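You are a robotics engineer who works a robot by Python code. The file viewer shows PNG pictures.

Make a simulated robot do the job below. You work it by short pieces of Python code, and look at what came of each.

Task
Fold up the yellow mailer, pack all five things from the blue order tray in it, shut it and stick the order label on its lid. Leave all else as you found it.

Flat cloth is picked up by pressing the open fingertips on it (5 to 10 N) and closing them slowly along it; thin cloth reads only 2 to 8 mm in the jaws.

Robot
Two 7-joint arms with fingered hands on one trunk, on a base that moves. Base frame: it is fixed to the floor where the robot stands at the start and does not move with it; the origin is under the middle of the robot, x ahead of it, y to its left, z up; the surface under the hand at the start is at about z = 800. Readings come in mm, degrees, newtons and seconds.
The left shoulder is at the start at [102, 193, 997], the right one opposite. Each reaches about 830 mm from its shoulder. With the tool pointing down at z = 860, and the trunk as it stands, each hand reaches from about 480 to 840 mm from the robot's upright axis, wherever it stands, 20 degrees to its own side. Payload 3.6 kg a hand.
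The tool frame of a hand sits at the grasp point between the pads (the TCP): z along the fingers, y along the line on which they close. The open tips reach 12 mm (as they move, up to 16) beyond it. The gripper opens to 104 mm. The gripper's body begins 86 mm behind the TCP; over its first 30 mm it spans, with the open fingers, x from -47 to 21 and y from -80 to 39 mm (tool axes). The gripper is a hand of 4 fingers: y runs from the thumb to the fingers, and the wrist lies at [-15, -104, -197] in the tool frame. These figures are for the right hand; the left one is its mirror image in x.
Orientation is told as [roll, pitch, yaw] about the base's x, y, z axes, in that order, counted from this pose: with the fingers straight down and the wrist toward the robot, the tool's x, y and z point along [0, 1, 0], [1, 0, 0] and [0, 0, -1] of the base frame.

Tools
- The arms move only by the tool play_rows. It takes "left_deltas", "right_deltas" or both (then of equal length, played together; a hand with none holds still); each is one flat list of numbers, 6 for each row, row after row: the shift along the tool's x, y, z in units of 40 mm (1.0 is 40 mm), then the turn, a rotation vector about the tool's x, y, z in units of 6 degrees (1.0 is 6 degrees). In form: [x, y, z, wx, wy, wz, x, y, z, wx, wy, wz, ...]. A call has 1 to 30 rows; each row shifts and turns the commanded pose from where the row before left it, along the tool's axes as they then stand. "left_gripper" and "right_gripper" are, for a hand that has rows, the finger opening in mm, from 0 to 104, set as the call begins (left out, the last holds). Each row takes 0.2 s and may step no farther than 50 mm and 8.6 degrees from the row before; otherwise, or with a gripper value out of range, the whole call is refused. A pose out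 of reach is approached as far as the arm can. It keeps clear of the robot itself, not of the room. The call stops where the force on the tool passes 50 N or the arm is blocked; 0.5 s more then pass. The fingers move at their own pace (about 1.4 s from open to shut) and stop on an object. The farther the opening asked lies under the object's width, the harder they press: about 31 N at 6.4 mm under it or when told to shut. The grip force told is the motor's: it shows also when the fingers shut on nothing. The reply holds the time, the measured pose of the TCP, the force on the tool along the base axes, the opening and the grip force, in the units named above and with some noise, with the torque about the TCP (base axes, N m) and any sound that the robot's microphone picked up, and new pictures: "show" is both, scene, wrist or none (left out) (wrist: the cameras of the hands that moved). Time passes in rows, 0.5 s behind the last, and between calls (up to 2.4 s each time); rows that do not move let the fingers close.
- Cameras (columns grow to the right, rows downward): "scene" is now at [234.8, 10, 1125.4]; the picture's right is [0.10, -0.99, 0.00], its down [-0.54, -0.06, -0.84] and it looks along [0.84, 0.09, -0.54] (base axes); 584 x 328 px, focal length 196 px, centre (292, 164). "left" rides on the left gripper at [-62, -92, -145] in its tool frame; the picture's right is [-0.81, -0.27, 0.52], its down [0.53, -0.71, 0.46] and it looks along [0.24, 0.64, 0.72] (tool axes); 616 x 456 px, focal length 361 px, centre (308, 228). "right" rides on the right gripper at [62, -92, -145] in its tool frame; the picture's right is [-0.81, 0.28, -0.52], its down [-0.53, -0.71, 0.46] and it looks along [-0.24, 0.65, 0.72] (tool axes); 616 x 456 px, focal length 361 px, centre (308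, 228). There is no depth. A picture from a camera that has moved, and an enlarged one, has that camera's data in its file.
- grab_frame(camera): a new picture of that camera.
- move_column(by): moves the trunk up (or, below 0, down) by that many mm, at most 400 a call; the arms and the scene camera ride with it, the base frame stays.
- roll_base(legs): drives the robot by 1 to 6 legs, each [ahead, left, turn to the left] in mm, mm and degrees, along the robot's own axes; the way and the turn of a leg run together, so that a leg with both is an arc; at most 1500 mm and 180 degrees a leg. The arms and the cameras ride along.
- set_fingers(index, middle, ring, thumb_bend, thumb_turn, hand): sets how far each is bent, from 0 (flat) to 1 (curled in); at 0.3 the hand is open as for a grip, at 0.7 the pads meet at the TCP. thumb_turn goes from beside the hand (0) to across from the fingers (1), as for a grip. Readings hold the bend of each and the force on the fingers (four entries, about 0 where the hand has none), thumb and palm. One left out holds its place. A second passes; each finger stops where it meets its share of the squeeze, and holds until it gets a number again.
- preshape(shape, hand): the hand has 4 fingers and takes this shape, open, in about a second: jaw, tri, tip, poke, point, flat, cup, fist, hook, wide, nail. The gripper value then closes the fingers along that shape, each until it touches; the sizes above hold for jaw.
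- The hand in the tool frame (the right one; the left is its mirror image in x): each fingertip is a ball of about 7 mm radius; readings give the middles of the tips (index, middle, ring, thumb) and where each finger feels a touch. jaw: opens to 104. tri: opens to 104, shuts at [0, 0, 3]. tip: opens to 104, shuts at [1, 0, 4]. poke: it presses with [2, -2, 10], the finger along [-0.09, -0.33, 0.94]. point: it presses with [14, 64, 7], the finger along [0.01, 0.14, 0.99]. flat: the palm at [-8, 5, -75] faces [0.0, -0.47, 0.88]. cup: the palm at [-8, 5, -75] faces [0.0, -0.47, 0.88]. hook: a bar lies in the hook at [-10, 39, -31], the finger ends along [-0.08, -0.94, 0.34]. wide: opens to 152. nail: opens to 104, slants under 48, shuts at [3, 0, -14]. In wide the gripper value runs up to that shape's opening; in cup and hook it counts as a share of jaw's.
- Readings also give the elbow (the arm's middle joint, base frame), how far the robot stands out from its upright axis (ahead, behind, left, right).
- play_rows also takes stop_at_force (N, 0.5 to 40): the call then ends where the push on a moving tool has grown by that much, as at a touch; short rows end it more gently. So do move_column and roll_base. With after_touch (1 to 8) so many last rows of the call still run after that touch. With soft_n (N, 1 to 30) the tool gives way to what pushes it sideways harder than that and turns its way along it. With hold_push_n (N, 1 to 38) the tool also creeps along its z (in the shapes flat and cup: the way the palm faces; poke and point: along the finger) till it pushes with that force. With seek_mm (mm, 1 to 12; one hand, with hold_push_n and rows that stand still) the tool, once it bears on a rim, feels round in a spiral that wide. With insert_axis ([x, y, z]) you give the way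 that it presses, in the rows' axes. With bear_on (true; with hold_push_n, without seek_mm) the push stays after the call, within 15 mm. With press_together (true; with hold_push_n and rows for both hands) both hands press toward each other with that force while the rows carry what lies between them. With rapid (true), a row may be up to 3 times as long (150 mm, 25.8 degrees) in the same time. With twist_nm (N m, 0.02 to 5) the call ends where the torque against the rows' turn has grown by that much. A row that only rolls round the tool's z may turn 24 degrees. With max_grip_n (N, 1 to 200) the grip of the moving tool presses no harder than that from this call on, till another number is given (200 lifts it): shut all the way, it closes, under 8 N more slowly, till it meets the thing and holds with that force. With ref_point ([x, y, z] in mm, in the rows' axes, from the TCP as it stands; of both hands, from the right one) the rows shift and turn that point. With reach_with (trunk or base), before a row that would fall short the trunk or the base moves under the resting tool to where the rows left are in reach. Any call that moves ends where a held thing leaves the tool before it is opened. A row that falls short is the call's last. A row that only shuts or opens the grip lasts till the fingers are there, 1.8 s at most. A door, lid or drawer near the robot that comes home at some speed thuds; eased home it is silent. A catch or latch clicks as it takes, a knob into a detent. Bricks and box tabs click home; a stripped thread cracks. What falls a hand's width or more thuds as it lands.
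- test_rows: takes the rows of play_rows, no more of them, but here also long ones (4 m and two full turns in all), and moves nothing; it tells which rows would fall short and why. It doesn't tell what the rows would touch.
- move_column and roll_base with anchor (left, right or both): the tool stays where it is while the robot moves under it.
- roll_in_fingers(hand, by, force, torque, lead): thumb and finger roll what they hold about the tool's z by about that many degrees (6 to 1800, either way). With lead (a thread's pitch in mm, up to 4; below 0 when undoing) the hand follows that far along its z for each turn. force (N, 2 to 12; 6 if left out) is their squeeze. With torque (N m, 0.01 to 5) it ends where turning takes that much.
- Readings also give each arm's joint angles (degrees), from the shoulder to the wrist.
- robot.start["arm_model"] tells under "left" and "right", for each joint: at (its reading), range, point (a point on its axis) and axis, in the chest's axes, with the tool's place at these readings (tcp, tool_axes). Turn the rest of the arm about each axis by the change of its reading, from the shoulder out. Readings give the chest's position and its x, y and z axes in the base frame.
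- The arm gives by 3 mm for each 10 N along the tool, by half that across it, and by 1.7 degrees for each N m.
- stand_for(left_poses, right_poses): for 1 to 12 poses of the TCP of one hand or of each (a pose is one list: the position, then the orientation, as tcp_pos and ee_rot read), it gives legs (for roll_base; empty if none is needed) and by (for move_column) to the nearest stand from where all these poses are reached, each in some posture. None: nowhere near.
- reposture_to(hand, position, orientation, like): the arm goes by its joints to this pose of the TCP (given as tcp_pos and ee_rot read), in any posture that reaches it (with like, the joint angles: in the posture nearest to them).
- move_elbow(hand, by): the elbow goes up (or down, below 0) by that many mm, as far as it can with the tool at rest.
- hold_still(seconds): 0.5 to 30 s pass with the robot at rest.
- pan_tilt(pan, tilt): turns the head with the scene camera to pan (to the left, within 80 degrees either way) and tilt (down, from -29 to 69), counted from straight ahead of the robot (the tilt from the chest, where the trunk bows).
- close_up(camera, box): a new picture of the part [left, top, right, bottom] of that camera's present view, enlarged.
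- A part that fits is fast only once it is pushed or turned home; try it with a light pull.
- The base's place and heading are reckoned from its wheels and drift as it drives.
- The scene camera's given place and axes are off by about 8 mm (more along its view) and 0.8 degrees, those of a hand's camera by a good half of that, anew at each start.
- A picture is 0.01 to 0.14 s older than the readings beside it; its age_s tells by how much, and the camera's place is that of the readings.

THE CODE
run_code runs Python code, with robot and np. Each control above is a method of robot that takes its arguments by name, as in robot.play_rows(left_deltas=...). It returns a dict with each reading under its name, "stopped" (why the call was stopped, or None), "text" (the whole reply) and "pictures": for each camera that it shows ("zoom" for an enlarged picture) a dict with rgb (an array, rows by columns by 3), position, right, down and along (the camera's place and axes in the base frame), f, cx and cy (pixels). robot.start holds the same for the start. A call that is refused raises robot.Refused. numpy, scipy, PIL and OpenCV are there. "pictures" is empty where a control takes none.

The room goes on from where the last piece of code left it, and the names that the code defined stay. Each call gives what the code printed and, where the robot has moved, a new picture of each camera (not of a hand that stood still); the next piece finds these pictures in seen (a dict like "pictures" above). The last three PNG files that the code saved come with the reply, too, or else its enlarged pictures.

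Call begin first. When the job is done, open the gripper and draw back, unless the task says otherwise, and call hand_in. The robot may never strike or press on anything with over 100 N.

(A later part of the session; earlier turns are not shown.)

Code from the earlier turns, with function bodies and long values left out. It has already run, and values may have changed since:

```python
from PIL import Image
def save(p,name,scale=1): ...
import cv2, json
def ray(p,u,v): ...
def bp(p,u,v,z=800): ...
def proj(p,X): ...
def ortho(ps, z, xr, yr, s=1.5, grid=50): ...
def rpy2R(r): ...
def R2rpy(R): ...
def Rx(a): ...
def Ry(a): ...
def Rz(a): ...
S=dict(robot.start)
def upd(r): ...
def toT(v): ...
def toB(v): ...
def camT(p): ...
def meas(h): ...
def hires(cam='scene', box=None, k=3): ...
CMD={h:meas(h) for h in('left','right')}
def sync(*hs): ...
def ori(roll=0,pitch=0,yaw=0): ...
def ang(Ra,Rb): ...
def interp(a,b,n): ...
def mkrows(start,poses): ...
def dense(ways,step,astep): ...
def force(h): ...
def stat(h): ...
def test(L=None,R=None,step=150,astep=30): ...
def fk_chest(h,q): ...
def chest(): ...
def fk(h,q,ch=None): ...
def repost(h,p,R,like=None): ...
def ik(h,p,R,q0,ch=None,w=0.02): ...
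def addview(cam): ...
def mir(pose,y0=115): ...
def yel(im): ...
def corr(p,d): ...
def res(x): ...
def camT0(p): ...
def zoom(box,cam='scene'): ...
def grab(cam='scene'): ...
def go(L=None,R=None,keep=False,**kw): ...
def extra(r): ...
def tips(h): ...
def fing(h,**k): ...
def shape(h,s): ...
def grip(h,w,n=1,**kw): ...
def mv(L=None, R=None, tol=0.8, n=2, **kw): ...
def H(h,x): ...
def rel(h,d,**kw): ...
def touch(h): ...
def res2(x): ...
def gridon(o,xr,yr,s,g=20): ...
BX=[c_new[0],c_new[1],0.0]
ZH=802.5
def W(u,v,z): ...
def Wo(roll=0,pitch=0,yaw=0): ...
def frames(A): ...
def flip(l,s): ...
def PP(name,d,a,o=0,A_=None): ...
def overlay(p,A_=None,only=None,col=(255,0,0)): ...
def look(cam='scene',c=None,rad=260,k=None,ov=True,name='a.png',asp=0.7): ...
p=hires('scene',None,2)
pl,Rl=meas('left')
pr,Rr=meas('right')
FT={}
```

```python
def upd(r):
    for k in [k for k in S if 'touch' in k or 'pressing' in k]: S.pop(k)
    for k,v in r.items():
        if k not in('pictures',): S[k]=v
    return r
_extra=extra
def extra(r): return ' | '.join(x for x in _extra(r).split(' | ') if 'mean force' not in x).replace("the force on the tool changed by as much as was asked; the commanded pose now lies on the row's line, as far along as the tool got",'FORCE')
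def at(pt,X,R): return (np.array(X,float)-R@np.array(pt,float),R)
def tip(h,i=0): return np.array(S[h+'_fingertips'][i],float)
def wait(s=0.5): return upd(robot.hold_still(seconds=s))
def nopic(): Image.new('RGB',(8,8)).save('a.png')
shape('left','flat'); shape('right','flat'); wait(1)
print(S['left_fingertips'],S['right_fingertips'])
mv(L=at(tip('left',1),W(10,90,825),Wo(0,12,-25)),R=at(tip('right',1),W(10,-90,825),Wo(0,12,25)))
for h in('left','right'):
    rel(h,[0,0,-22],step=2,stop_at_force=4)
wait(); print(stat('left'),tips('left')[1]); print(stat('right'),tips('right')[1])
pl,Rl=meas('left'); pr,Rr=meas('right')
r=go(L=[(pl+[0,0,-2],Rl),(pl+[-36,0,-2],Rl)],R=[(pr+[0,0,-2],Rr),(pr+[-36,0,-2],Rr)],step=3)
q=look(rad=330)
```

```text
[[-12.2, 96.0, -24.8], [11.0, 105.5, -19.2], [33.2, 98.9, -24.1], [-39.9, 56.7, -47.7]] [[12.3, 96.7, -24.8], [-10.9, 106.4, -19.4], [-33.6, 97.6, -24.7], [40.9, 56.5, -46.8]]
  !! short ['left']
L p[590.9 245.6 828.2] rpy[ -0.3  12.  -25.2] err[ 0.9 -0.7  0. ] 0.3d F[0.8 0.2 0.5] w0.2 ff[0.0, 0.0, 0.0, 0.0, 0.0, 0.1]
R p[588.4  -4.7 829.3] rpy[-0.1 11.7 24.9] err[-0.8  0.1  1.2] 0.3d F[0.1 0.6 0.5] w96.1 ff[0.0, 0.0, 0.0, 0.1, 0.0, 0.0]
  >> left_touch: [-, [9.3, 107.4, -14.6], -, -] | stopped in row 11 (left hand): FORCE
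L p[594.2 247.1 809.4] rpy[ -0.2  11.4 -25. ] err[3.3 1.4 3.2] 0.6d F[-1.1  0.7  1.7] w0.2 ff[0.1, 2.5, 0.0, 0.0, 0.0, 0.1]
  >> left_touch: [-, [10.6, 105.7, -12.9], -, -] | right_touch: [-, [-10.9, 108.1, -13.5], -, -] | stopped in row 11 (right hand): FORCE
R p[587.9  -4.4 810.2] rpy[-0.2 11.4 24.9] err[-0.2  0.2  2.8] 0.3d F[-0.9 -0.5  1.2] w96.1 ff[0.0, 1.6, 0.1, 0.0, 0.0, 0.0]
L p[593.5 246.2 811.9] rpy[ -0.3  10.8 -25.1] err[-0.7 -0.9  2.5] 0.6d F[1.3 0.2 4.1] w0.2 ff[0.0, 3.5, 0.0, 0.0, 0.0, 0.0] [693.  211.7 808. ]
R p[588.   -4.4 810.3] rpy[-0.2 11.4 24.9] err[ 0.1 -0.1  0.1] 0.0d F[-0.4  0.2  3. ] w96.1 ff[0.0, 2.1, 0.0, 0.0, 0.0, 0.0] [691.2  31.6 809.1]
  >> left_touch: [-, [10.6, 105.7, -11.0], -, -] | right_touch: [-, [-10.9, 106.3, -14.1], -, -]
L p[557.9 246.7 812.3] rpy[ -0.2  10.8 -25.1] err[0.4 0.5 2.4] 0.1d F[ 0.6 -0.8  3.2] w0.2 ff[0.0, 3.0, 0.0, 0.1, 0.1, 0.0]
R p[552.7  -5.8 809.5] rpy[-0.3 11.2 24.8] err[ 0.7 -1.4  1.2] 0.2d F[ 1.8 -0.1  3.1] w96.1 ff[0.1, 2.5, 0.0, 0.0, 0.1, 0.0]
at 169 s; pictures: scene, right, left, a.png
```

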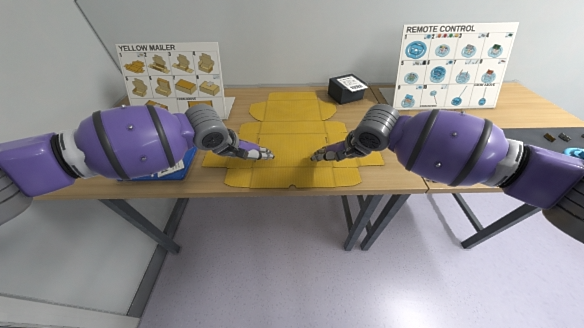

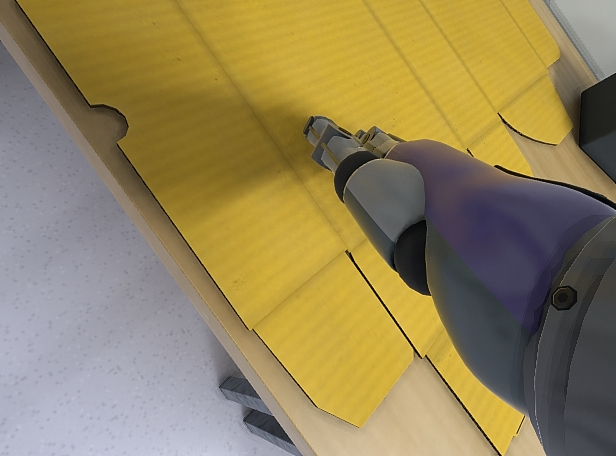

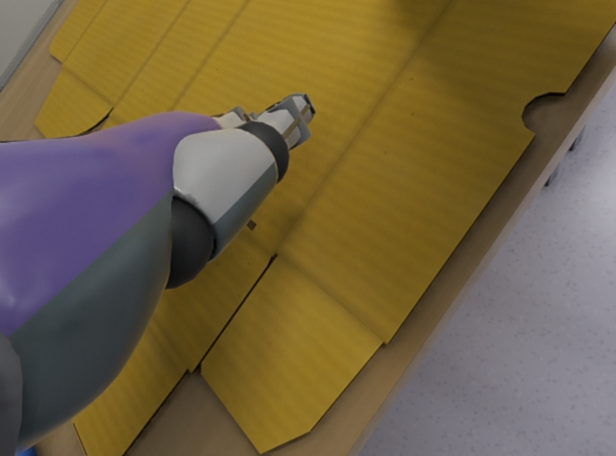

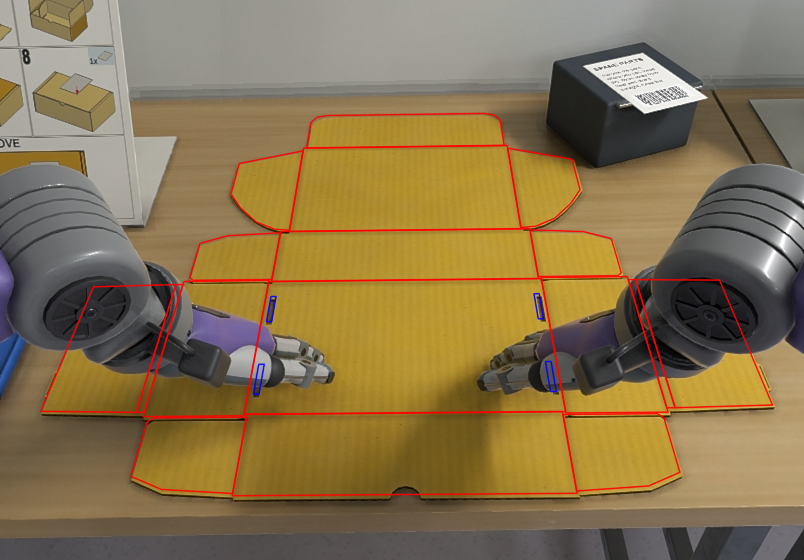

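```python
pl,Rl=meas('left'); pr,Rr=meas('right')
go(L=(pl+[0,40,80],Rl),R=(pr+[0,-60,80],Rr))
shape('right','nail'); grip('right',30,6); print(S['right_fingertips'],S['right_bend'])
out=[]
for pitch in(-5,-15,-25):
    mv(R=at(tip('right',3),[560,-160,822],ori(0,pitch,30)))
    rel('right',[0,0,-20],step=1.5,stop_at_force=2); 
    print(pitch,S['right_fingertips'],S.get('right_touch'),tips('right'))
    if pitch==-15:
        q=look('left',c=tips('right')[3],rad=70,ov=False,name='b.png') if False else None
        q=look('scene',c=tips('right')[3],rad=80,ov=False,name='a.png')
        q=look('right',c=tips('right')[3],rad=50,ov=False,name='b.png')
    rel('right',[0,0,15])
```

```text
L p[556.9 287.4 888.2] rpy[ -0.2  11.4 -25.2] err[-0.9  0.7 -4.1] 0.6d F[-0.1  0.5 -0.6] w0.2 ff[0.0, 0.0, 0.1, 0.0, 0.0, 0.1]
R p[553.2 -64.9 887.8] rpy[-0.2 11.5 25. ] err[ 0.5  1.  -1.7] 0.4d F[ 0.5 -0.7  0. ] w96.1 ff[0.1, 0.0, 0.1, 0.0, 0.0, 0.0]
[[1.4, 21.7, -13.7], [-9.4, -3.0, -47.0], [-24.8, -7.5, -55.0], [1.9, -22.8, -14.0]] [0.7, 0.93, 0.95, 0.5, 1.0]
R p[ 580.9 -149.9  808.7] rpy[-0.1 -4.7 30.4] err[-0.8 -0.2 -1.3] 0.5d F[ 0.2 -0.9 -0.9] w29.9 ff[0.0, 0.0, 0.0, 0.0, 0.0, 0.0]
  >> right_touch: [-, -, -, [-0.1, -24.3, -7.0]] | stopped in row 12 (right hand): FORCE
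R p[ 581.9 -149.7  795. ] rpy[-0.2 -4.7 30.4] err[1.  0.2 6.3] 0.1d F[ 0.3 -0.3 -0.1] w29.8 ff[0.0, 0.0, 0.0, 0.1, 0.5, 0.1]
-5 [[1.4, 21.7, -13.7], [-9.4, -3.0, -47.0], [-24.8, -7.5, -55.0], [1.9, -22.8, -14.0]] [None, None, None, [-0.1, -24.3, -7.0]] [[ 598.8 -138.1  810.4]
 [ 580.7 -161.1  841.6]
 [ 584.  -177.   849.3]
 [ 560.3 -160.1  807.1]]
R p[ 580.  -149.1  809.4] rpy[-0.2 -4.7 30.4] err[-1.9  0.6 -0.6] 0.0d F[0.  0.3 0.8] w29.8 ff[0.0, 0.0, 0.0, 0.0, 0.1, 0.0]
R p[ 582.8 -151.3  813.6] rpy[  0.3 -15.   29.9] err[-0.3 -2.4 -0.8] 0.3d F[-0.2  0.6  1.2] w29.8 ff[0.0, 0.0, 0.0, 0.0, 0.0, 0.1]
  >> right_touch: [-, -, -, [-0.3, -46.1, -11.2]] | stopped in row 11 (right hand): FORCE
R p[ 581.8 -149.9  801.4] rpy[  0.3 -14.9  29.9] err[-1.   1.3  7.8] 0.1d F[1.4 0.1 1. ] w30.1 ff[0.1, 0.1, 0.0, 0.0, 0.9, 0.1]
-15 [[1.4, 21.7, -13.7], [-9.4, -3.0, -47.0], [-24.8, -7.5, -55.0], [1.9, -22.8, -14.0]] [None, None, None, [-0.3, -46.1, -11.2]] [[ 596.3 -140.1  820.2]
 [ 573.7 -165.8  846. ]
 [ 575.8 -182.3  852.5]
 [ 558.7 -161.1  809.1]]
R p[ 581.3 -150.   814.7] rpy[  0.3 -15.   29.9] err[-0.5 -0.1 -1.7] 0.1d F[-0.1  0.6 -0.1] w30.1 ff[0.1, 0.1, 0.0, 0.1, 0.1, 0.0]
R p[ 583.7 -148.1  818.5] rpy[  0.1 -25.   29.7] err[-0.3  0.3 -0.4] 0.3d F[-0.1 -0.5 -0.1] w30.1 ff[0.1, 0.0, 0.0, 0.1, 0.0, 0.0]
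  >> right_touch: [-, -, -, [-1.1, -48.0, -11.1]] | stopped in row 9 (right hand): FORCE
R p[ 582.2 -148.6  810.1] rpy[  0.1 -24.9  29.7] err[-1.5 -0.5 11.6] 0.1d F[-0.1  1.1  0.7] w30.1 ff[0.1, 0.0, 0.0, 0.1, 0.4, 0.1]
-25 [[1.4, 21.7, -13.7], [-9.4, -3.0, -47.0], [-24.8, -7.5, -55.0], [1.9, -22.8, -14.0]] [None, None, None, [-1.1, -48.0, -11.1]] [[ 593.6 -140.5  831.7]
 [ 567.3 -168.   851.5]
 [ 568.5 -185.1  856.8]
 [ 558.1 -160.2  813.2]]
R p[ 582.7 -147.2  826.6] rpy[  0.2 -24.8  29.8] err[0.5 1.4 1.5] 0.2d F[-0.2  0.7 -0.1] w30.1 ff[0.1, 0.0, 0.0, 0.1, 0.0, 0.1]
at 189 s; pictures: scene, right, left, a.png, b.png
```

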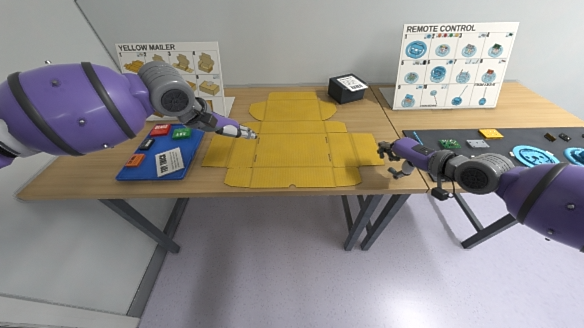

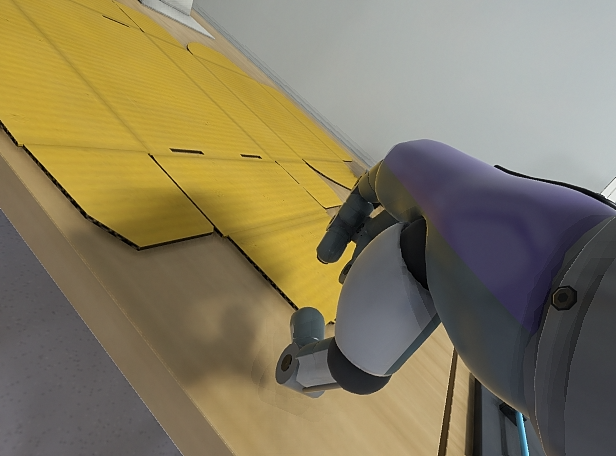

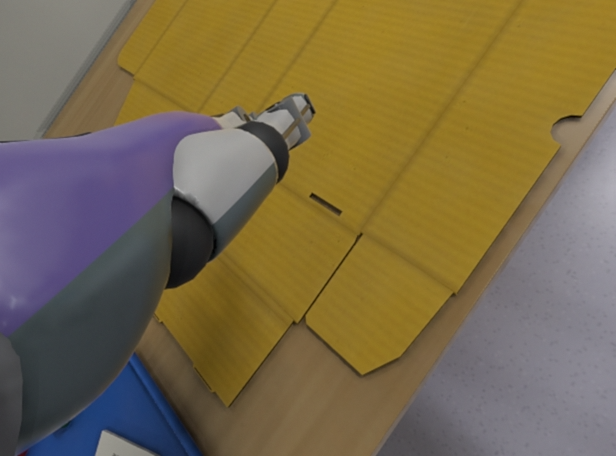

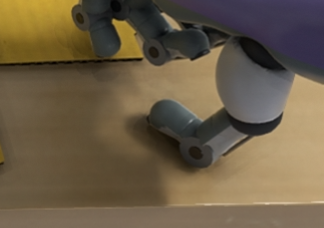

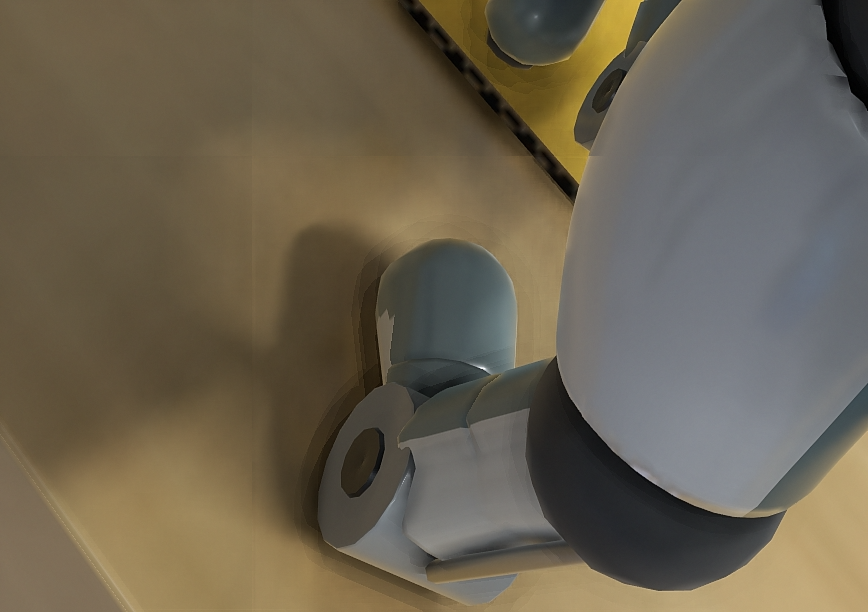

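```python
fing('right',index=0.95); wait(0.5); print(S['right_fingertips'],S['right_bend'])
for pitch in(0,7,14):
    mv(R=at(tip('right',3),[550,-170,818],ori(0,pitch,30)))
    rel('right',[0,0,-20],step=1.5,stop_at_force=2); 
    print(pitch,S['right_fingertips'][3],S.get('right_touch'),tips('right')[3])
    if pitch==7:
        p=grab('scene'); u,v=proj(p,tips('right')[3]); save(zoom([u-30,v-25,u+30,v+9]),'a.png',1.5)
    rel('right',[0,0,12])
```

```text
[[4.0, -12.4, -48.8], [-9.4, -3.0, -47.0], [-24.8, -7.5, -55.0], [0.9, -23.4, -14.8]] [0.95, 0.93, 0.95, 0.5, 1.0]
R p[ 569.9 -156.8  802.3] rpy[ 0.2  0.1 29.9] err[-0.8  2.3 -0.9] 0.2d F[ 0.5 -0.1  0.1] w21.0 ff[0.0, 0.1, 0.1, 0.1, 0.0, 0.0]
  >> stopped in row 10 (right hand): FORCE
R p[ 568.6 -157.7  792.7] rpy[ 0.2  0.2 29.9] err[-1.3 -0.9 10.4] 0.1d F[-0.2  0.1  0.8] w20.7 ff[0.0, 0.0, 0.0, 0.0, 0.3, 0.0]
0 [2.5, -22.6, -14.8] None [ 547.8 -166.8  807.6]
R p[ 568.5 -156.9  804.7] rpy[ 0.2  0.2 29.8] err[-0.1  0.8  0. ] 0.1d F[ 0.5  0.2 -0.2] w20.7 ff[0.0, 0.0, 0.0, 0.0, 0.0, 0.1]
R p[ 567.7 -163.3  800.8] rpy[ 0.   6.8 30.2] err[-1.4 -1.5  0.2] 0.3d F[0. 0. 0.] w20.7 ff[0.0, 0.0, 0.0, 0.0, 0.1, 0.1]
  >> right_touch: [-, -, -, [-2.4, -17.3, -9.0]] | stopped in row 11 (right hand): FORCE
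R p[ 570.6 -162.9  789.6] rpy[ 0.   6.8 30.2] err[2.9 0.4 8.8] 0.0d F[-0.1 -0.2  0.9] w20.6 ff[0.1, 0.0, 0.0, 0.1, 0.7, 0.0]
7 [2.0, -23.3, -15.8] [None, None, None, [-2.4, -17.3, -9.0]] [ 551.2 -171.9  808. ]
R p[ 569.  -162.6  802.5] rpy[ 0.1  6.8 30.2] err[-1.6  0.3  0.9] 0.1d F[-0.1  1.1 -0.7] w20.7 ff[0.0, 0.0, 0.1, 0.0, 0.0, 0.1]
R p[ 567.7 -162.3  799.2] rpy[ 0.2 14.  30.2] err[ 0.6 -0.   1.2] 0.2d F[-0.3 -0.2  0. ] w20.7 ff[0.0, 0.1, 0.0, 0.0, 0.0, 0.0]
  >> right_touch: [-, [-12.2, 34.2, -21.4], -, -] | stopped in row 10 (right hand): FORCE
R p[ 566.3 -163.4  790.1] rpy[ 0.2 14.  30.2] err[-1.4 -1.1 10.9] 0.0d F[0.3 0.7 1.5] w20.7 ff[0.0, 0.7, 0.1, 0.1, 0.0, 0.0]
14 [1.9, -23.0, -14.9] [None, [-12.2, 34.2, -21.4], None, None] [ 549.2 -171.2  810.1]
R p[ 565.4 -162.8  801. ] rpy[ 0.2 14.  30.2] err[-1.   0.6 -1.1] 0.0d F[ 0.3 -0.3  0. ] w20.7 ff[0.0, 0.0, 0.0, 0.0, 0.0, 0.0]
at 207 s; pictures: scene, right, a.png
```

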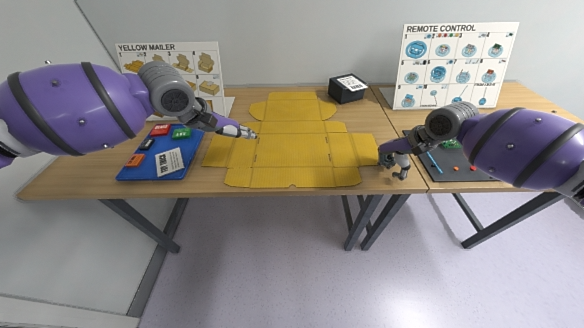

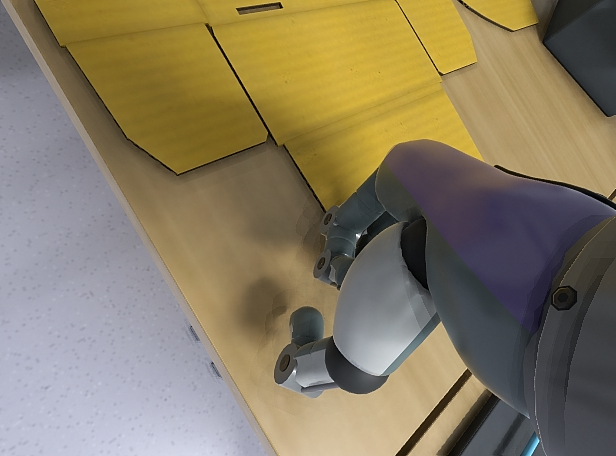

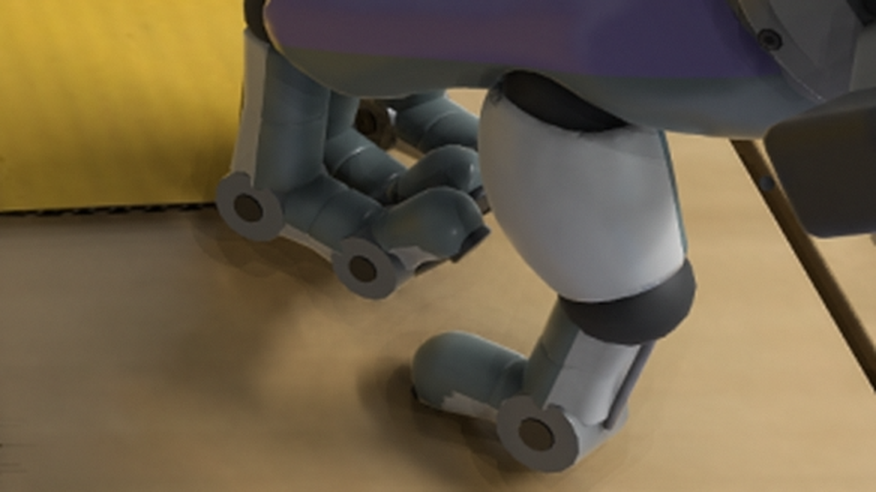

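```python
rel('right',[0,0,30])
def thumbnail(h,w=58):
    shape(h,'nail'); grip(h,w,7); fing(h,index=0.97); wait(0.5); print(S[h+'_fingertips'],S[h+'_bend'])
thumbnail('right',58)
for pitch in(0,-8,-16,-24):
    mv(R=at(tip('right',3),[550,-170,819],ori(0,pitch,30)),n=1)
    rel('right',[0,0,-20],step=1.5,stop_at_force=2.5); 
    print(pitch,S['right_fingertips'][3],S.get('right_touch'),tips('right')[3])
    if pitch==-8:
        p=grab('scene'); u,v=proj(p,tips('right')[3]); save(zoom([u-30,v-25,u+30,v+9]),'a.png',1.5)
    rel('right',[0,0,12],quiet=True)
```

```text
R p[ 565.7 -164.9  832.4] rpy[ 0.2 14.  30.2] err[ 0.3 -2.1  1.4] 0.0d F[0.  0.  0.6] w20.7 ff[0.0, 0.0, 0.0, 0.0, 0.0, 0.0]
[[3.5, -15.7, -41.0], [-9.4, -3.0, -47.0], [-24.8, -7.5, -55.0], [-0.2, -36.1, -7.1]] [0.91, 0.93, 0.95, 0.38, 1.0]
R p[ 582.  -150.9  811.8] rpy[ 0.1  0.1 29.6] err[ 0.9  0.9 -0.1] 0.4d F[-0.1  0.6 -0.2] w38.0 ff[0.0, 0.0, 0.0, 0.0, 0.1, 0.0]
  >> right_touch: [-, -, -, [-3.9, -35.5, 0.5]] | stopped in row 10 (right hand): FORCE
R p[ 581.1 -151.5  800.7] rpy[ 0.   0.2 29.6] err[-0.9 -0.6  8.9] 0.1d F[ 0.2 -0.3  1.1] w37.9 ff[0.0, 0.0, 0.0, 0.0, 0.6, 0.0]
0 [-0.2, -36.1, -7.1] [None, None, None, [-3.9, -35.5, 0.5]] [ 549.9 -169.5  807.9]
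R p[ 580.7 -151.2  815.4] rpy[ 0.3 -7.8 30.1] err[-1.   0.3 -1.6] 0.4d F[ 0.3 -0.6  0.4] w38.0 ff[0.0, 0.0, 0.0, 0.0, 0.0, 0.0]
  >> right_touch: [-, -, -, [-4.0, -34.1, 1.9]] | stopped in row 10 (right hand): FORCE
R p[ 581.1 -150.8  806.4] rpy[ 0.3 -7.7 29.9] err[ 0.4  0.4 11. ] 0.2d F[-0.7 -0.1  2.3] w38.5 ff[0.0, 0.1, 0.0, 0.1, 1.8, 0.0]
-8 [0.2, -37.1, -6.7] [None, None, None, [-4.0, -34.1, 1.9]] [ 548.4 -169.4  808.1]
R p[ 581.2 -151.   822.9] rpy[ -0.2 -16.   30. ] err[-1.4  0.4  0.1] 0.2d F[0.5 0.  0.6] w38.7 ff[0.1, 0.1, 0.1, 0.1, 0.1, 0.1]
  >> stopped in row 9 (right hand): FORCE
R p[ 582.4 -152.7  811.5] rpy[ -0.2 -15.9  30. ] err[ 1.2 -1.7  8.6] 0.1d F[0.3 0.6 0.2] w38.4 ff[0.0, 0.1, 0.0, 0.1, 0.2, 0.1]
-16 [0.2, -37.1, -6.7] None [ 549.8 -171.2  807.8]
R p[ 582.6 -152.8  826.9] rpy[  0.4 -24.3  29.8] err[ 0.7 -1.  -1.1] 0.5d F[ 0.4  0.5 -0.2] w38.4 ff[0.0, 0.0, 0.1, 0.0, 0.0, 0.1]
  >> right_touch: [-, -, -, [0.2, -38.8, 0.1]] | stopped in row 11 (right hand): FORCE
R p[ 581.4 -154.1  816.9] rpy[  0.4 -24.2  29.8] err[-1.2 -1.3 10. ] 0.1d F[ 0.6 -0.2  1. ] w37.9 ff[0.1, 0.0, 0.0, 0.1, 0.8, 0.1]
-24 [0.5, -35.9, -7.0] [None, None, None, [0.2, -38.8, 0.1]] [ 550.3 -171.4  808.6]
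at 230 s; pictures: scene, right, a.png
```

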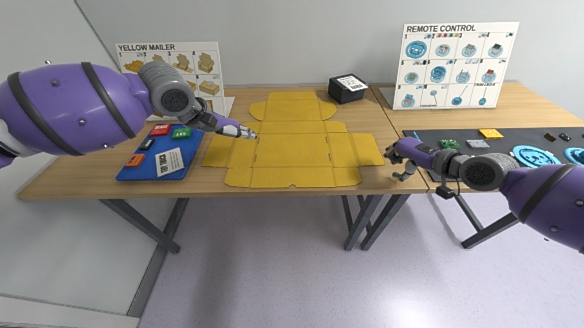

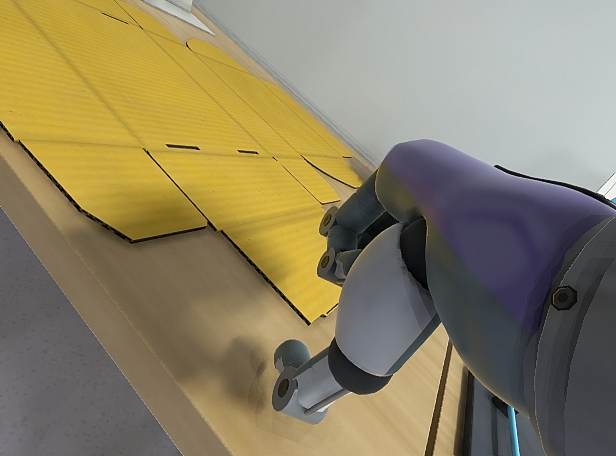

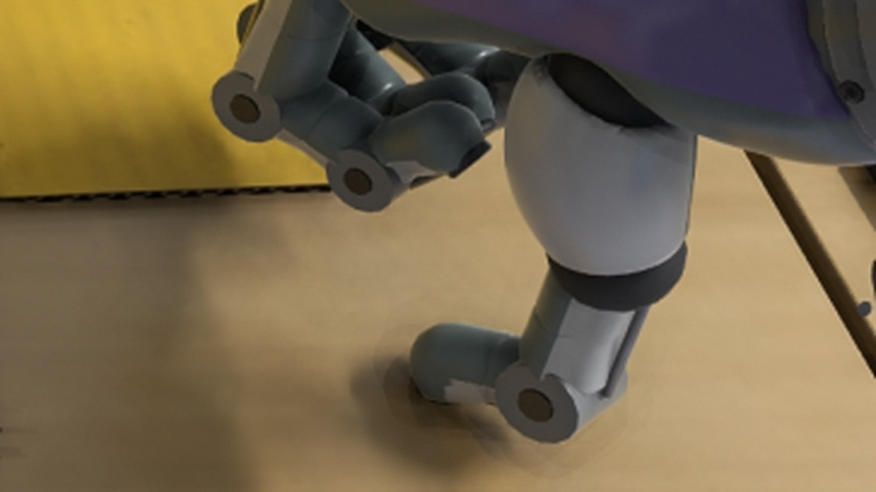

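```python
rel('right',[0,0,90]); rel('left',[0,60,60])
r=upd(robot.roll_base(legs=[[80,0,1.8]])); print(S['robot x, y, heading'],extra(r)); sync()
def slots(p,sr=25,verbose=True):
    found=[]
    for su in(1,-1):
        for sv in(1,-1):
            c=W(su*43.5,sv*118.7,ZH); s=4
            xr=(c[0]-20-sr,c[0]+20+sr); yr=(c[1]-5-sr,c[1]+5+sr)
            o=ortho(p,ZH-0.5,xr,yr,s,grid=0)
            if (o.sum(-1)==0).mean()>0.3: continue
            Y=yel(o); T=np.ones((46*s,14*s),np.float32); T[6*s:40*s,int(4.75*s):int(9.25*s)]=0
            if abs(BX[2])>2:
                T=cv2.warpAffine(T,cv2.getRotationMatrix2D((7*s,23*s),BX[2],1),T.shape[::-1],borderValue=1)
            m=cv2.matchTemplate(Y,T,cv2.TM_CCOEFF_NORMED); _,mx,_,(a,b)=cv2.minMaxLoc(m)
            X=np.array([xr[1]-(b+23*s)/s,yr[1]-(a+7*s)/s])
            if verbose: print(su,sv,round(mx,2),X-c[:2])
            if mx>0.7: found.append(((su*43.5,sv*118.7),X))
    return found
def fitbox(found):
    Lc=np.array([f[0] for f in found]); X=np.array([f[1] for f in found])
    if len(found)>=2:
        a=Lc-Lc.mean(0); b=X-X.mean(0); th=np.degrees(np.arctan2((a[:,0]*b[:,1]-a[:,1]*b[:,0]).sum(),(a*b).sum()))
    else: th=BX[2]
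    c=X.mean(0)-Rz(th)[:2,:2]@Lc.mean(0); return [c[0],c[1],th]
def locate(cam='scene',set_=True):
    q=look(cam,c=W(0,0,800),rad=200,ov=False) if cam=='scene' else hires(cam,None,2)
    f=slots(q)
    if f:
        b=fitbox(f); print('box',np.round(b,1),len(f))
        if set_: BX[:]=b
    return q
upd(robot.pan_tilt(pan=0,tilt=52))
mv(L=([620,330,960],ori(0,0,-30)),R=([560,-100,960],ori(0,0,30)),n=0)
locate(); locate('left',False); locate('right',False)
q=look(rad=330)
print(bp(q,500,600))
```

```text
R p[ 582.1 -154.6  920.6] rpy[  0.3 -24.2  29.8] err[0.3 1.4 3.2] 0.1d F[ 0.2 -0.7 -0.8] w38.4 ff[0.0, 0.0, 0.0, 0.0, 0.0, 0.0]
L p[559.1 347.5 950. ] rpy[ -0.3  11.4 -25.2] err[1.8 0.3 2.1] 0.1d F[-0.6  0.9 -0.2] w0.2 ff[0.1, 0.0, 0.0, 0.0, 0.1, 0.0]
[99.7, 92.1, -12.0] 
L p[618.3 332.4 959.7] rpy[  0.2   0.1 -30. ] err[-1.7  2.4 -0.3] 0.2d F[-0.1 -0.2 -0.5] w0.2 ff[0.0, 0.0, 0.0, 0.0, 0.0, 0.0]
R p[ 557.4 -101.6  958.1] rpy[ 0.1 -0.2 30. ] err[-2.6 -1.6 -1.9] 0.2d F[ 0.3 -0.9 -0.1] w38.4 ff[0.1, 0.0, 0.1, 0.0, 0.1, 0.0]
1 1 0.92 [-3.5 -0.8]
1 -1 0.94 [-3.8 -2.5]
-1 1 0.93 [-3.2 -0.8]
-1 -1 0.9 [-3.2 -2.5]
box [678.4 119.4  -0. ] 4
1 1 0.95 [-1.  0.]
1 -1 0.88 [ 0. -3.]
-1 1 0.96 [-0.2  0. ]
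-1 -1 0.84 [ 0.5 -2.8]
box [678.2 117.9   0.1] 4
1 1 0.89 [1.  1.5]
1 -1 0.84 [ 0.8 -0.5]
-1 1 0.88 [1.2 1.5]
-1 -1 0.83 [1.2 0. ]
box [679.4 120.   -0.1] 4
[492.9  83.1 800. ]
at 236 s; pictures: scene, right, left, a.png
```

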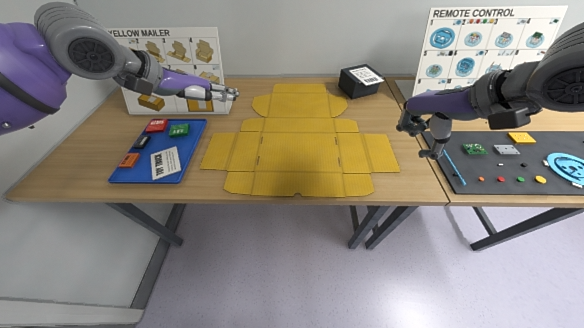

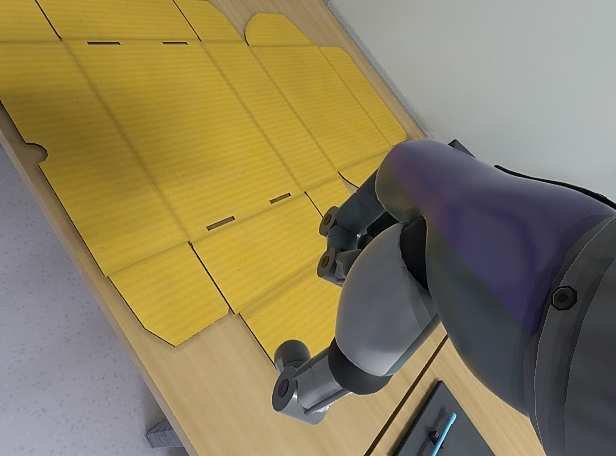

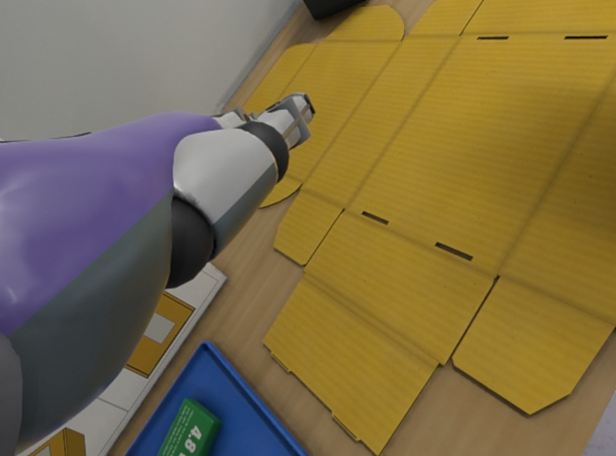

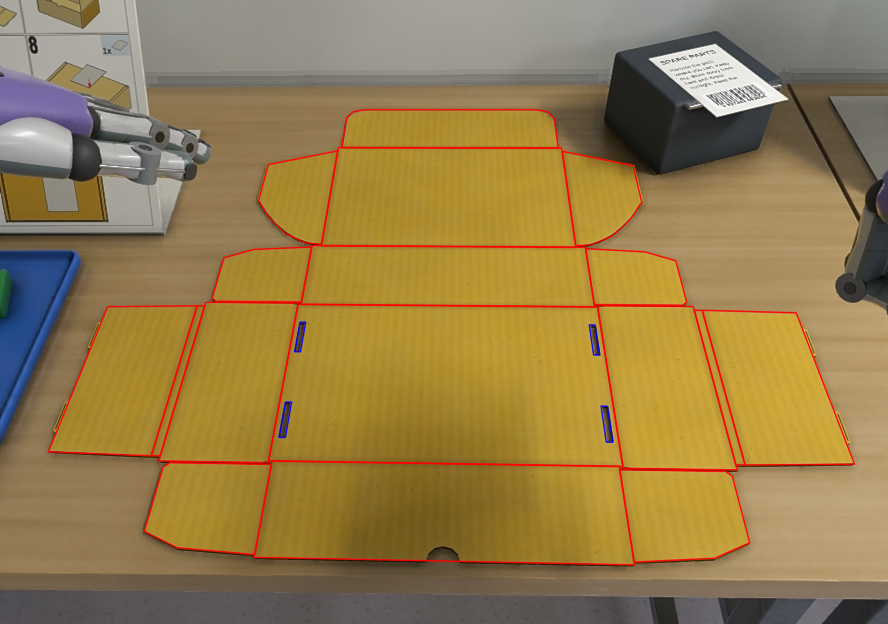

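```python
def hold(h,u,v,R,n=8,z=ZH,pre=None):
    X=W(u,v,z+7.5+14)
    mv(**H(h,([at(tip(h),pre,R)] if pre is not None else [])+[at(tip(h),X,R)]),n=1)
    rel(h,[0,0,-22],step=2,stop_at_force=3,quiet=True)
    r=go(**H(h,[meas(h)]*5),hold_push_n=n,bear_on=True); print(tips(h)[0])
shape('left','point'); wait(1); print(S['left_fingertips'])
hold('left',-5,65,Wo(0,8,-60))
Rn=Wo(0,-17,10)
mv(R=[at(tip('right',3),W(-185,-60,850),Rn),at(tip('right',3),W(-170,-60,816),Rn)],tol=.6)
q=look('right',c=tips('right')[3],rad=60,name='b.png')
q=look(rad=330)
```

```text
[[-13.7, 61.4, -0.2], [9.2, -7.1, -57.9], [24.7, -9.2, -62.9], [-17.0, 31.5, -27.0]]
  !! short ['left']
L p[655.5 243.8 831.8] rpy[  0.    7.8 -59.9] err[ 0.6 -0.1 -0.5] 0.2d F[ 0.1  0.4 -0.4] w0.2 ff[0.0, 0.0, 0.0, 0.0, 0.0, 0.0]
  >> stopped in row 9 (left hand): FORCE
  >> left_still pressing with: 8 | left_touch: [[-13.8, 67.9, 4.5], -, -, -]
L p[656.1 245.6 814.9] rpy[  0.1   6.8 -59.7] err[ 0.5  1.  -2.7] 1.0d F[-0.8  2.9  7.8] w0.0 ff[8.5, 0.1, 0.0, 0.0, 0.0, 0.0]
[675.1 184.7 807.6]
  >> left_still pressing with: 8 | left_touch: [[-12.8, 68.2, 5.5], -, -, -]
  >> left_still pressing with: 8 | left_touch: [[-13.3, 67.6, 4.8], -, -, -]
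  >> left_still pressing with: 8 | left_touch: [[-14.2, 68.7, 5.0], -, -, -]
R p[546.3  67.3 820.6] rpy[  0.2 -16.9   9.7] err[0.8 0.9 1. ] 0.3d F[ 0.3 -1.1  0.6] w38.4 ff[0.1, 0.1, 0.0, 0.0, 0.0, 0.1]
at 247 s; pictures: scene, right, left, b.png, a.png
```

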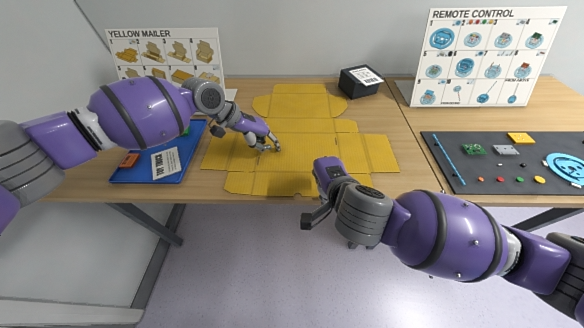

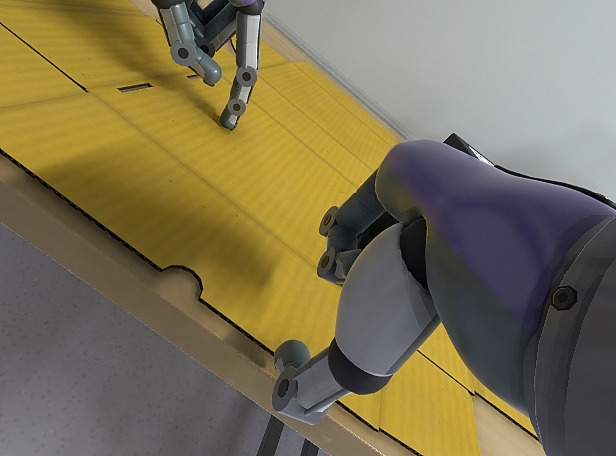

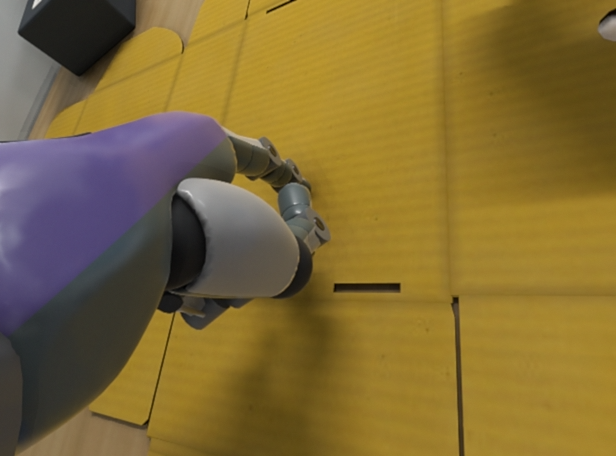

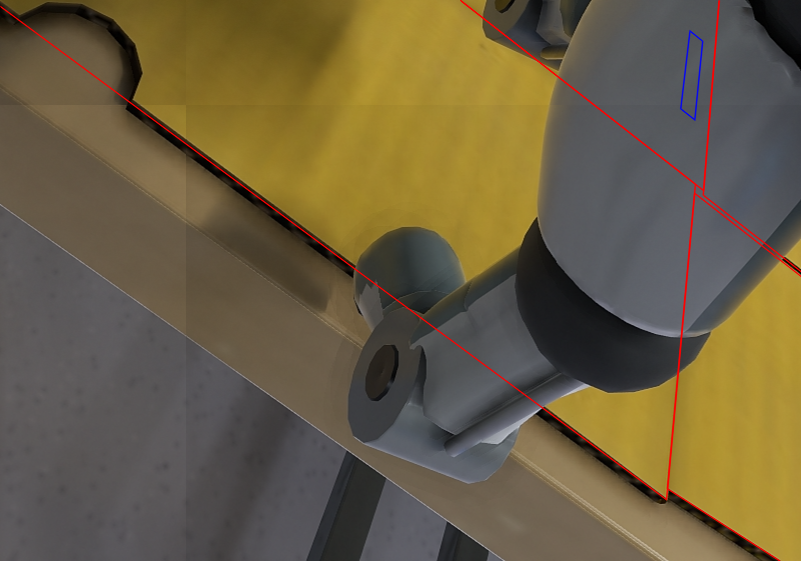

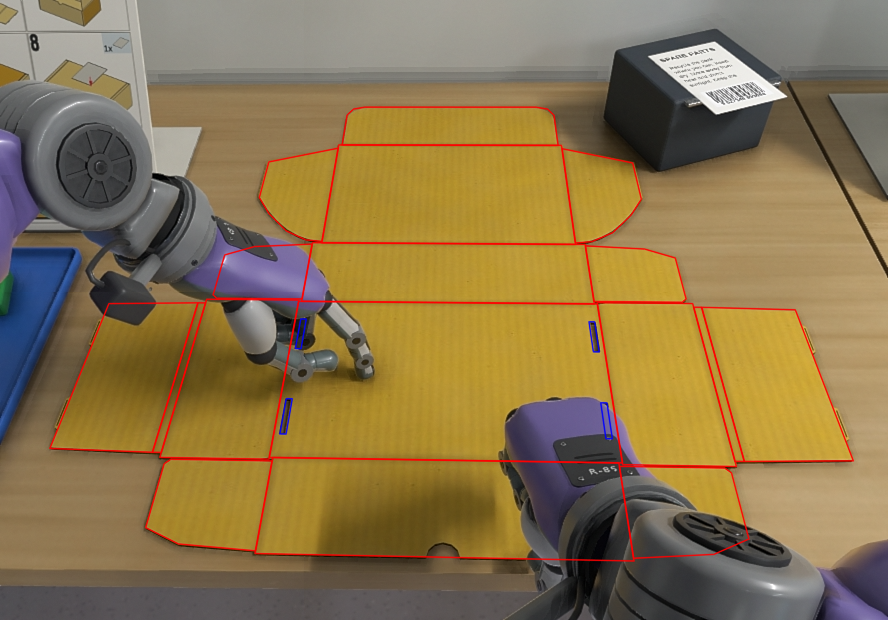

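```python
_e2=extra
def extra(r): return ' | '.join(x for x in _e2(r).split(' | ') if 'still pressing' not in x and '_touch' not in x)
def th(h='right',i=3): 
    t=S.get(h+'_touch'); print('   tip',Rz(-BX[2])@(tips(h)[i]-[BX[0],BX[1],0]),'touch',t,'F',force(h),'ff',S[h+'_finger forces'])
rel('right',[0,0,-14],step=1,stop_at_force=2); th()
p,R=meas('right')
CMD['right']=(p,R)
for k in range(1,5):
    go(R=(p+[2.5*k,0,-0.5],R),keep=True,step=1,quiet=True); th()
    if S['right_finger forces'][4]>4: break
q=look('right',c=tips('right')[3],rad=50,name='b.png',ov=False)
```

```text
>> stopped in row 12 (right hand): FORCE
R p[545.   66.  811.4] rpy[  0.2 -16.9   9.7] err[-1.4 -1.3  4.8] 0.0d F[-0.7  0.8  0.4] w38.3 ff[0.0, 0.0, 0.0, 0.0, 0.4, 0.0]
   tip [-170.6  -60.3  807.9] touch [None, None, None, [-3.6, -34.1, 2.0]] F [-0.7  0.8  0.4] ff [0.0, 0.0, 0.0, 0.0, 0.4, 0.0]
   tip [-168.   -60.4  807.8] touch [None, None, None, [-4.1, -34.1, 1.7]] F [-1.2 -0.2  1.6] ff [0.0, 0.0, 0.0, 0.1, 2.1, 0.0]
   tip [-165.7  -60.5  807.8] touch [None, None, None, [-2.3, -34.0, 0.6]] F [-0.6  0.3  1.5] ff [0.0, 0.0, 0.0, 0.0, 2.3, 0.0]
   tip [-163.1  -58.7  808. ] touch [None, None, None, [-4.5, -34.8, 0.8]] F [-3.1 -0.4  2.7] ff [0.0, 0.0, 0.1, 0.1, 5.1, 0.1]
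at 252 s; pictures: scene, right, b.png
```

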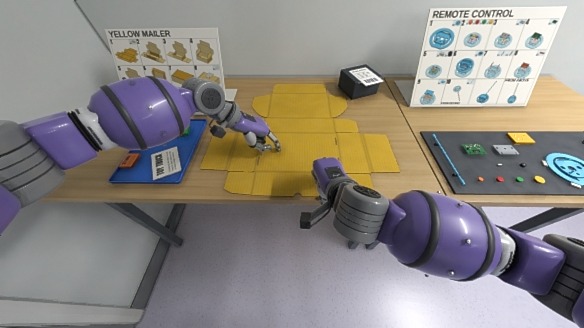

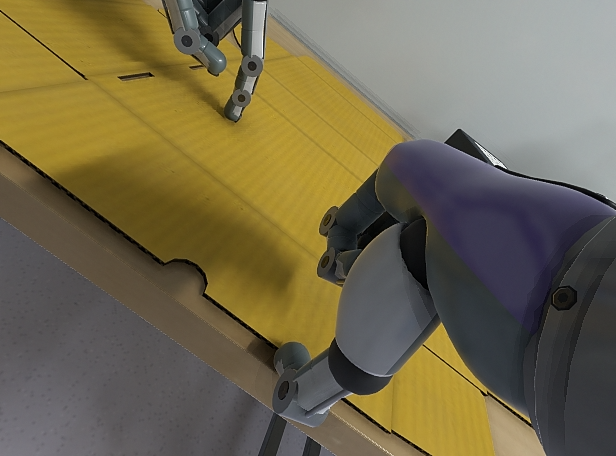

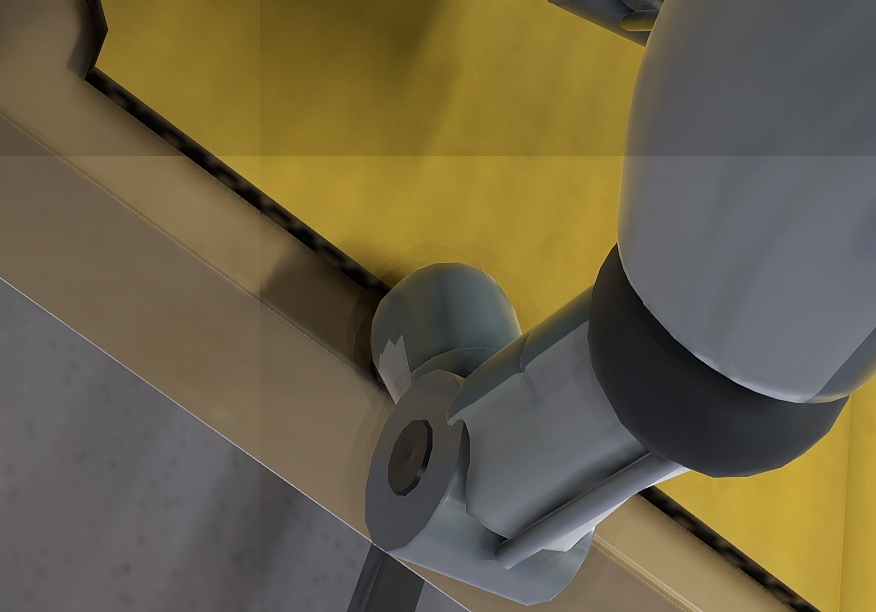

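```python
p,R=CMD['right']
for dx,dz in((0.7,3),(1.2,7),(2,12)):
    go(R=(p+[dx,0,dz],R),keep=True,step=1,quiet=True); th()
q=look('right',c=tips('right')[3],rad=90,name='b.png',ov=True)
```

```text
tip [-161.8  -61.   810.5] touch [None, None, None, [-3.6, -35.8, 2.1]] F [-1.7  0.   0.7] ff [0.0, 0.0, 0.1, 0.1, 2.2, 0.0]
   tip [-162.5  -60.9  815.1] touch [None, None, None, [-3.2, -35.8, 2.6]] F [-2.1 -0.8  0.7] ff [0.0, 0.0, 0.0, 0.1, 2.2, 0.0]
   tip [-159.5  -59.4  819.6] touch None F [ 0.1  1.1 -0.8] ff [0.0, 0.0, 0.0, 0.0, 0.0, 0.1]
at 256 s; pictures: scene, right, left, b.png
```

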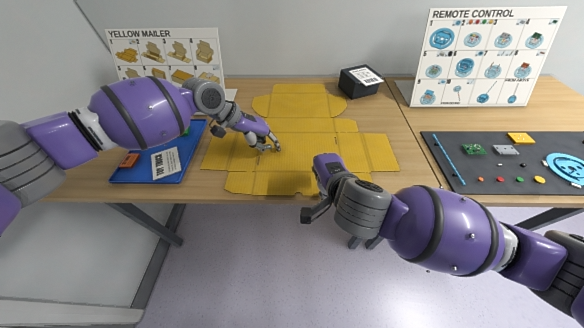

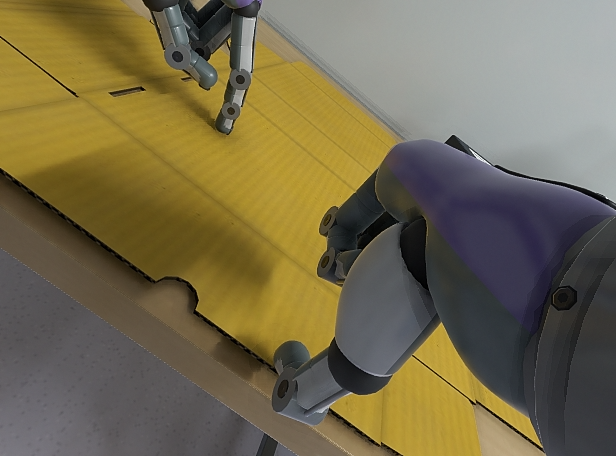

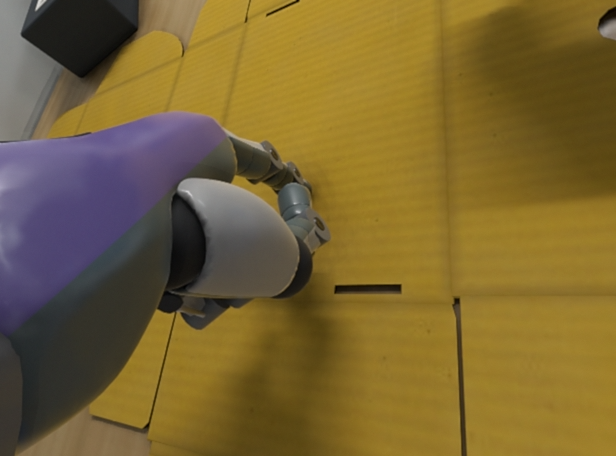

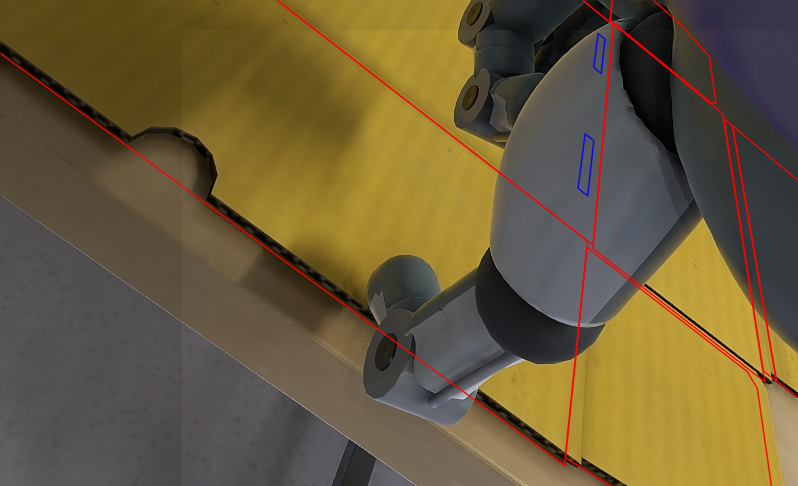

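```python
p,R=meas('right')
go(R=(p+[-12,0,3],R),quiet=True)
locate('left',False); locate('scene')
Rn=Wo(0,-27,0)
mv(R=at(tip('right',3),W(-170,-50,814),Rn),tol=.6)
rel('right',[0,0,-14],step=1,stop_at_force=2); th()
q=look('right',c=tips('right')[3],rad=70,name='a.png',ov=True)
p,R=meas('right')
CMD['right']=(p,R)
for k in range(1,7):
    go(R=(p+[2.5*k,0,-0.2],R),keep=True,step=1,quiet=True); th()
    if force('right')[0]<-4: break
q=look('right',c=tips('right')[3],rad=70,name='b.png',ov=True)
```

```text
1 1 0.26 [18.8 15.8]
-1 1 0.95 [ 0.5 -0.2]
box [678.9 119.1  -0. ] 1
1 1 0.34 [ 3.2 -9.2]
1 -1 0.94 [ 2.5 -1. ]
-1 1 0.93 [ 1.2 -0.2]
-1 -1 0.3 [-16.  -14.8]
box [680.2 118.7   0.2] 2
R p[546.   69.8 825.6] rpy[ -0.1 -27.    0.2] err[-0.2  0.8  2. ] 0.1d F[-0.5 -0.7  0. ] w38.5 ff[0.1, 0.0, 0.0, 0.0, 0.0, 0.0]
  >> stopped in row 10 (right hand): FORCE
R p[545.7  68.9 818.1] rpy[ -0.1 -27.    0.2] err[-0.3 -0.9  6.5] 0.0d F[0.2 0.6 1.1] w38.4 ff[0.0, 0.1, 0.1, 0.0, 0.7, 0.0]
   tip [-169.5  -49.4  808.2] touch [None, None, None, [0.4, -40.1, -0.8]] F [0.2 0.6 1.1] ff [0.0, 0.1, 0.1, 0.0, 0.7, 0.0]
   tip [-169.1  -49.1  808. ] touch [None, None, None, [0.3, -39.4, 0.9]] F [-0.  -0.3 -0.2] ff [0.1, 0.1, 0.0, 0.0, 0.4, 0.0]
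   tip [-168.1  -48.8  806.6] touch [None, None, None, [-0.2, -38.7, 0.0]] F [-0.5 -0.1  1.7] ff [0.0, 0.0, 0.1, 0.0, 2.3, 0.0]
   tip [-164.2  -49.3  807.4] touch [None, None, None, [0.1, -37.0, -0.9]] F [-3.5 -0.3  3. ] ff [0.0, 0.0, 0.0, 0.0, 6.6, 0.1]
   tip [-163.7  -47.9  807.8] touch [None, None, None, [0.4, -36.8, -0.4]] F [-4.  -0.6  3.1] ff [0.0, 0.0, 0.0, 0.0, 7.7, 0.0]
   tip [-162.7  -50.3  807.8] touch [None, None, None, [-0.6, -36.8, -0.1]] F [-6.2 -0.3  3.5] ff [0.0, 0.1, 0.0, 0.0, 12.1, 0.0]
at 266 s; pictures: scene, right, a.png, b.png
```

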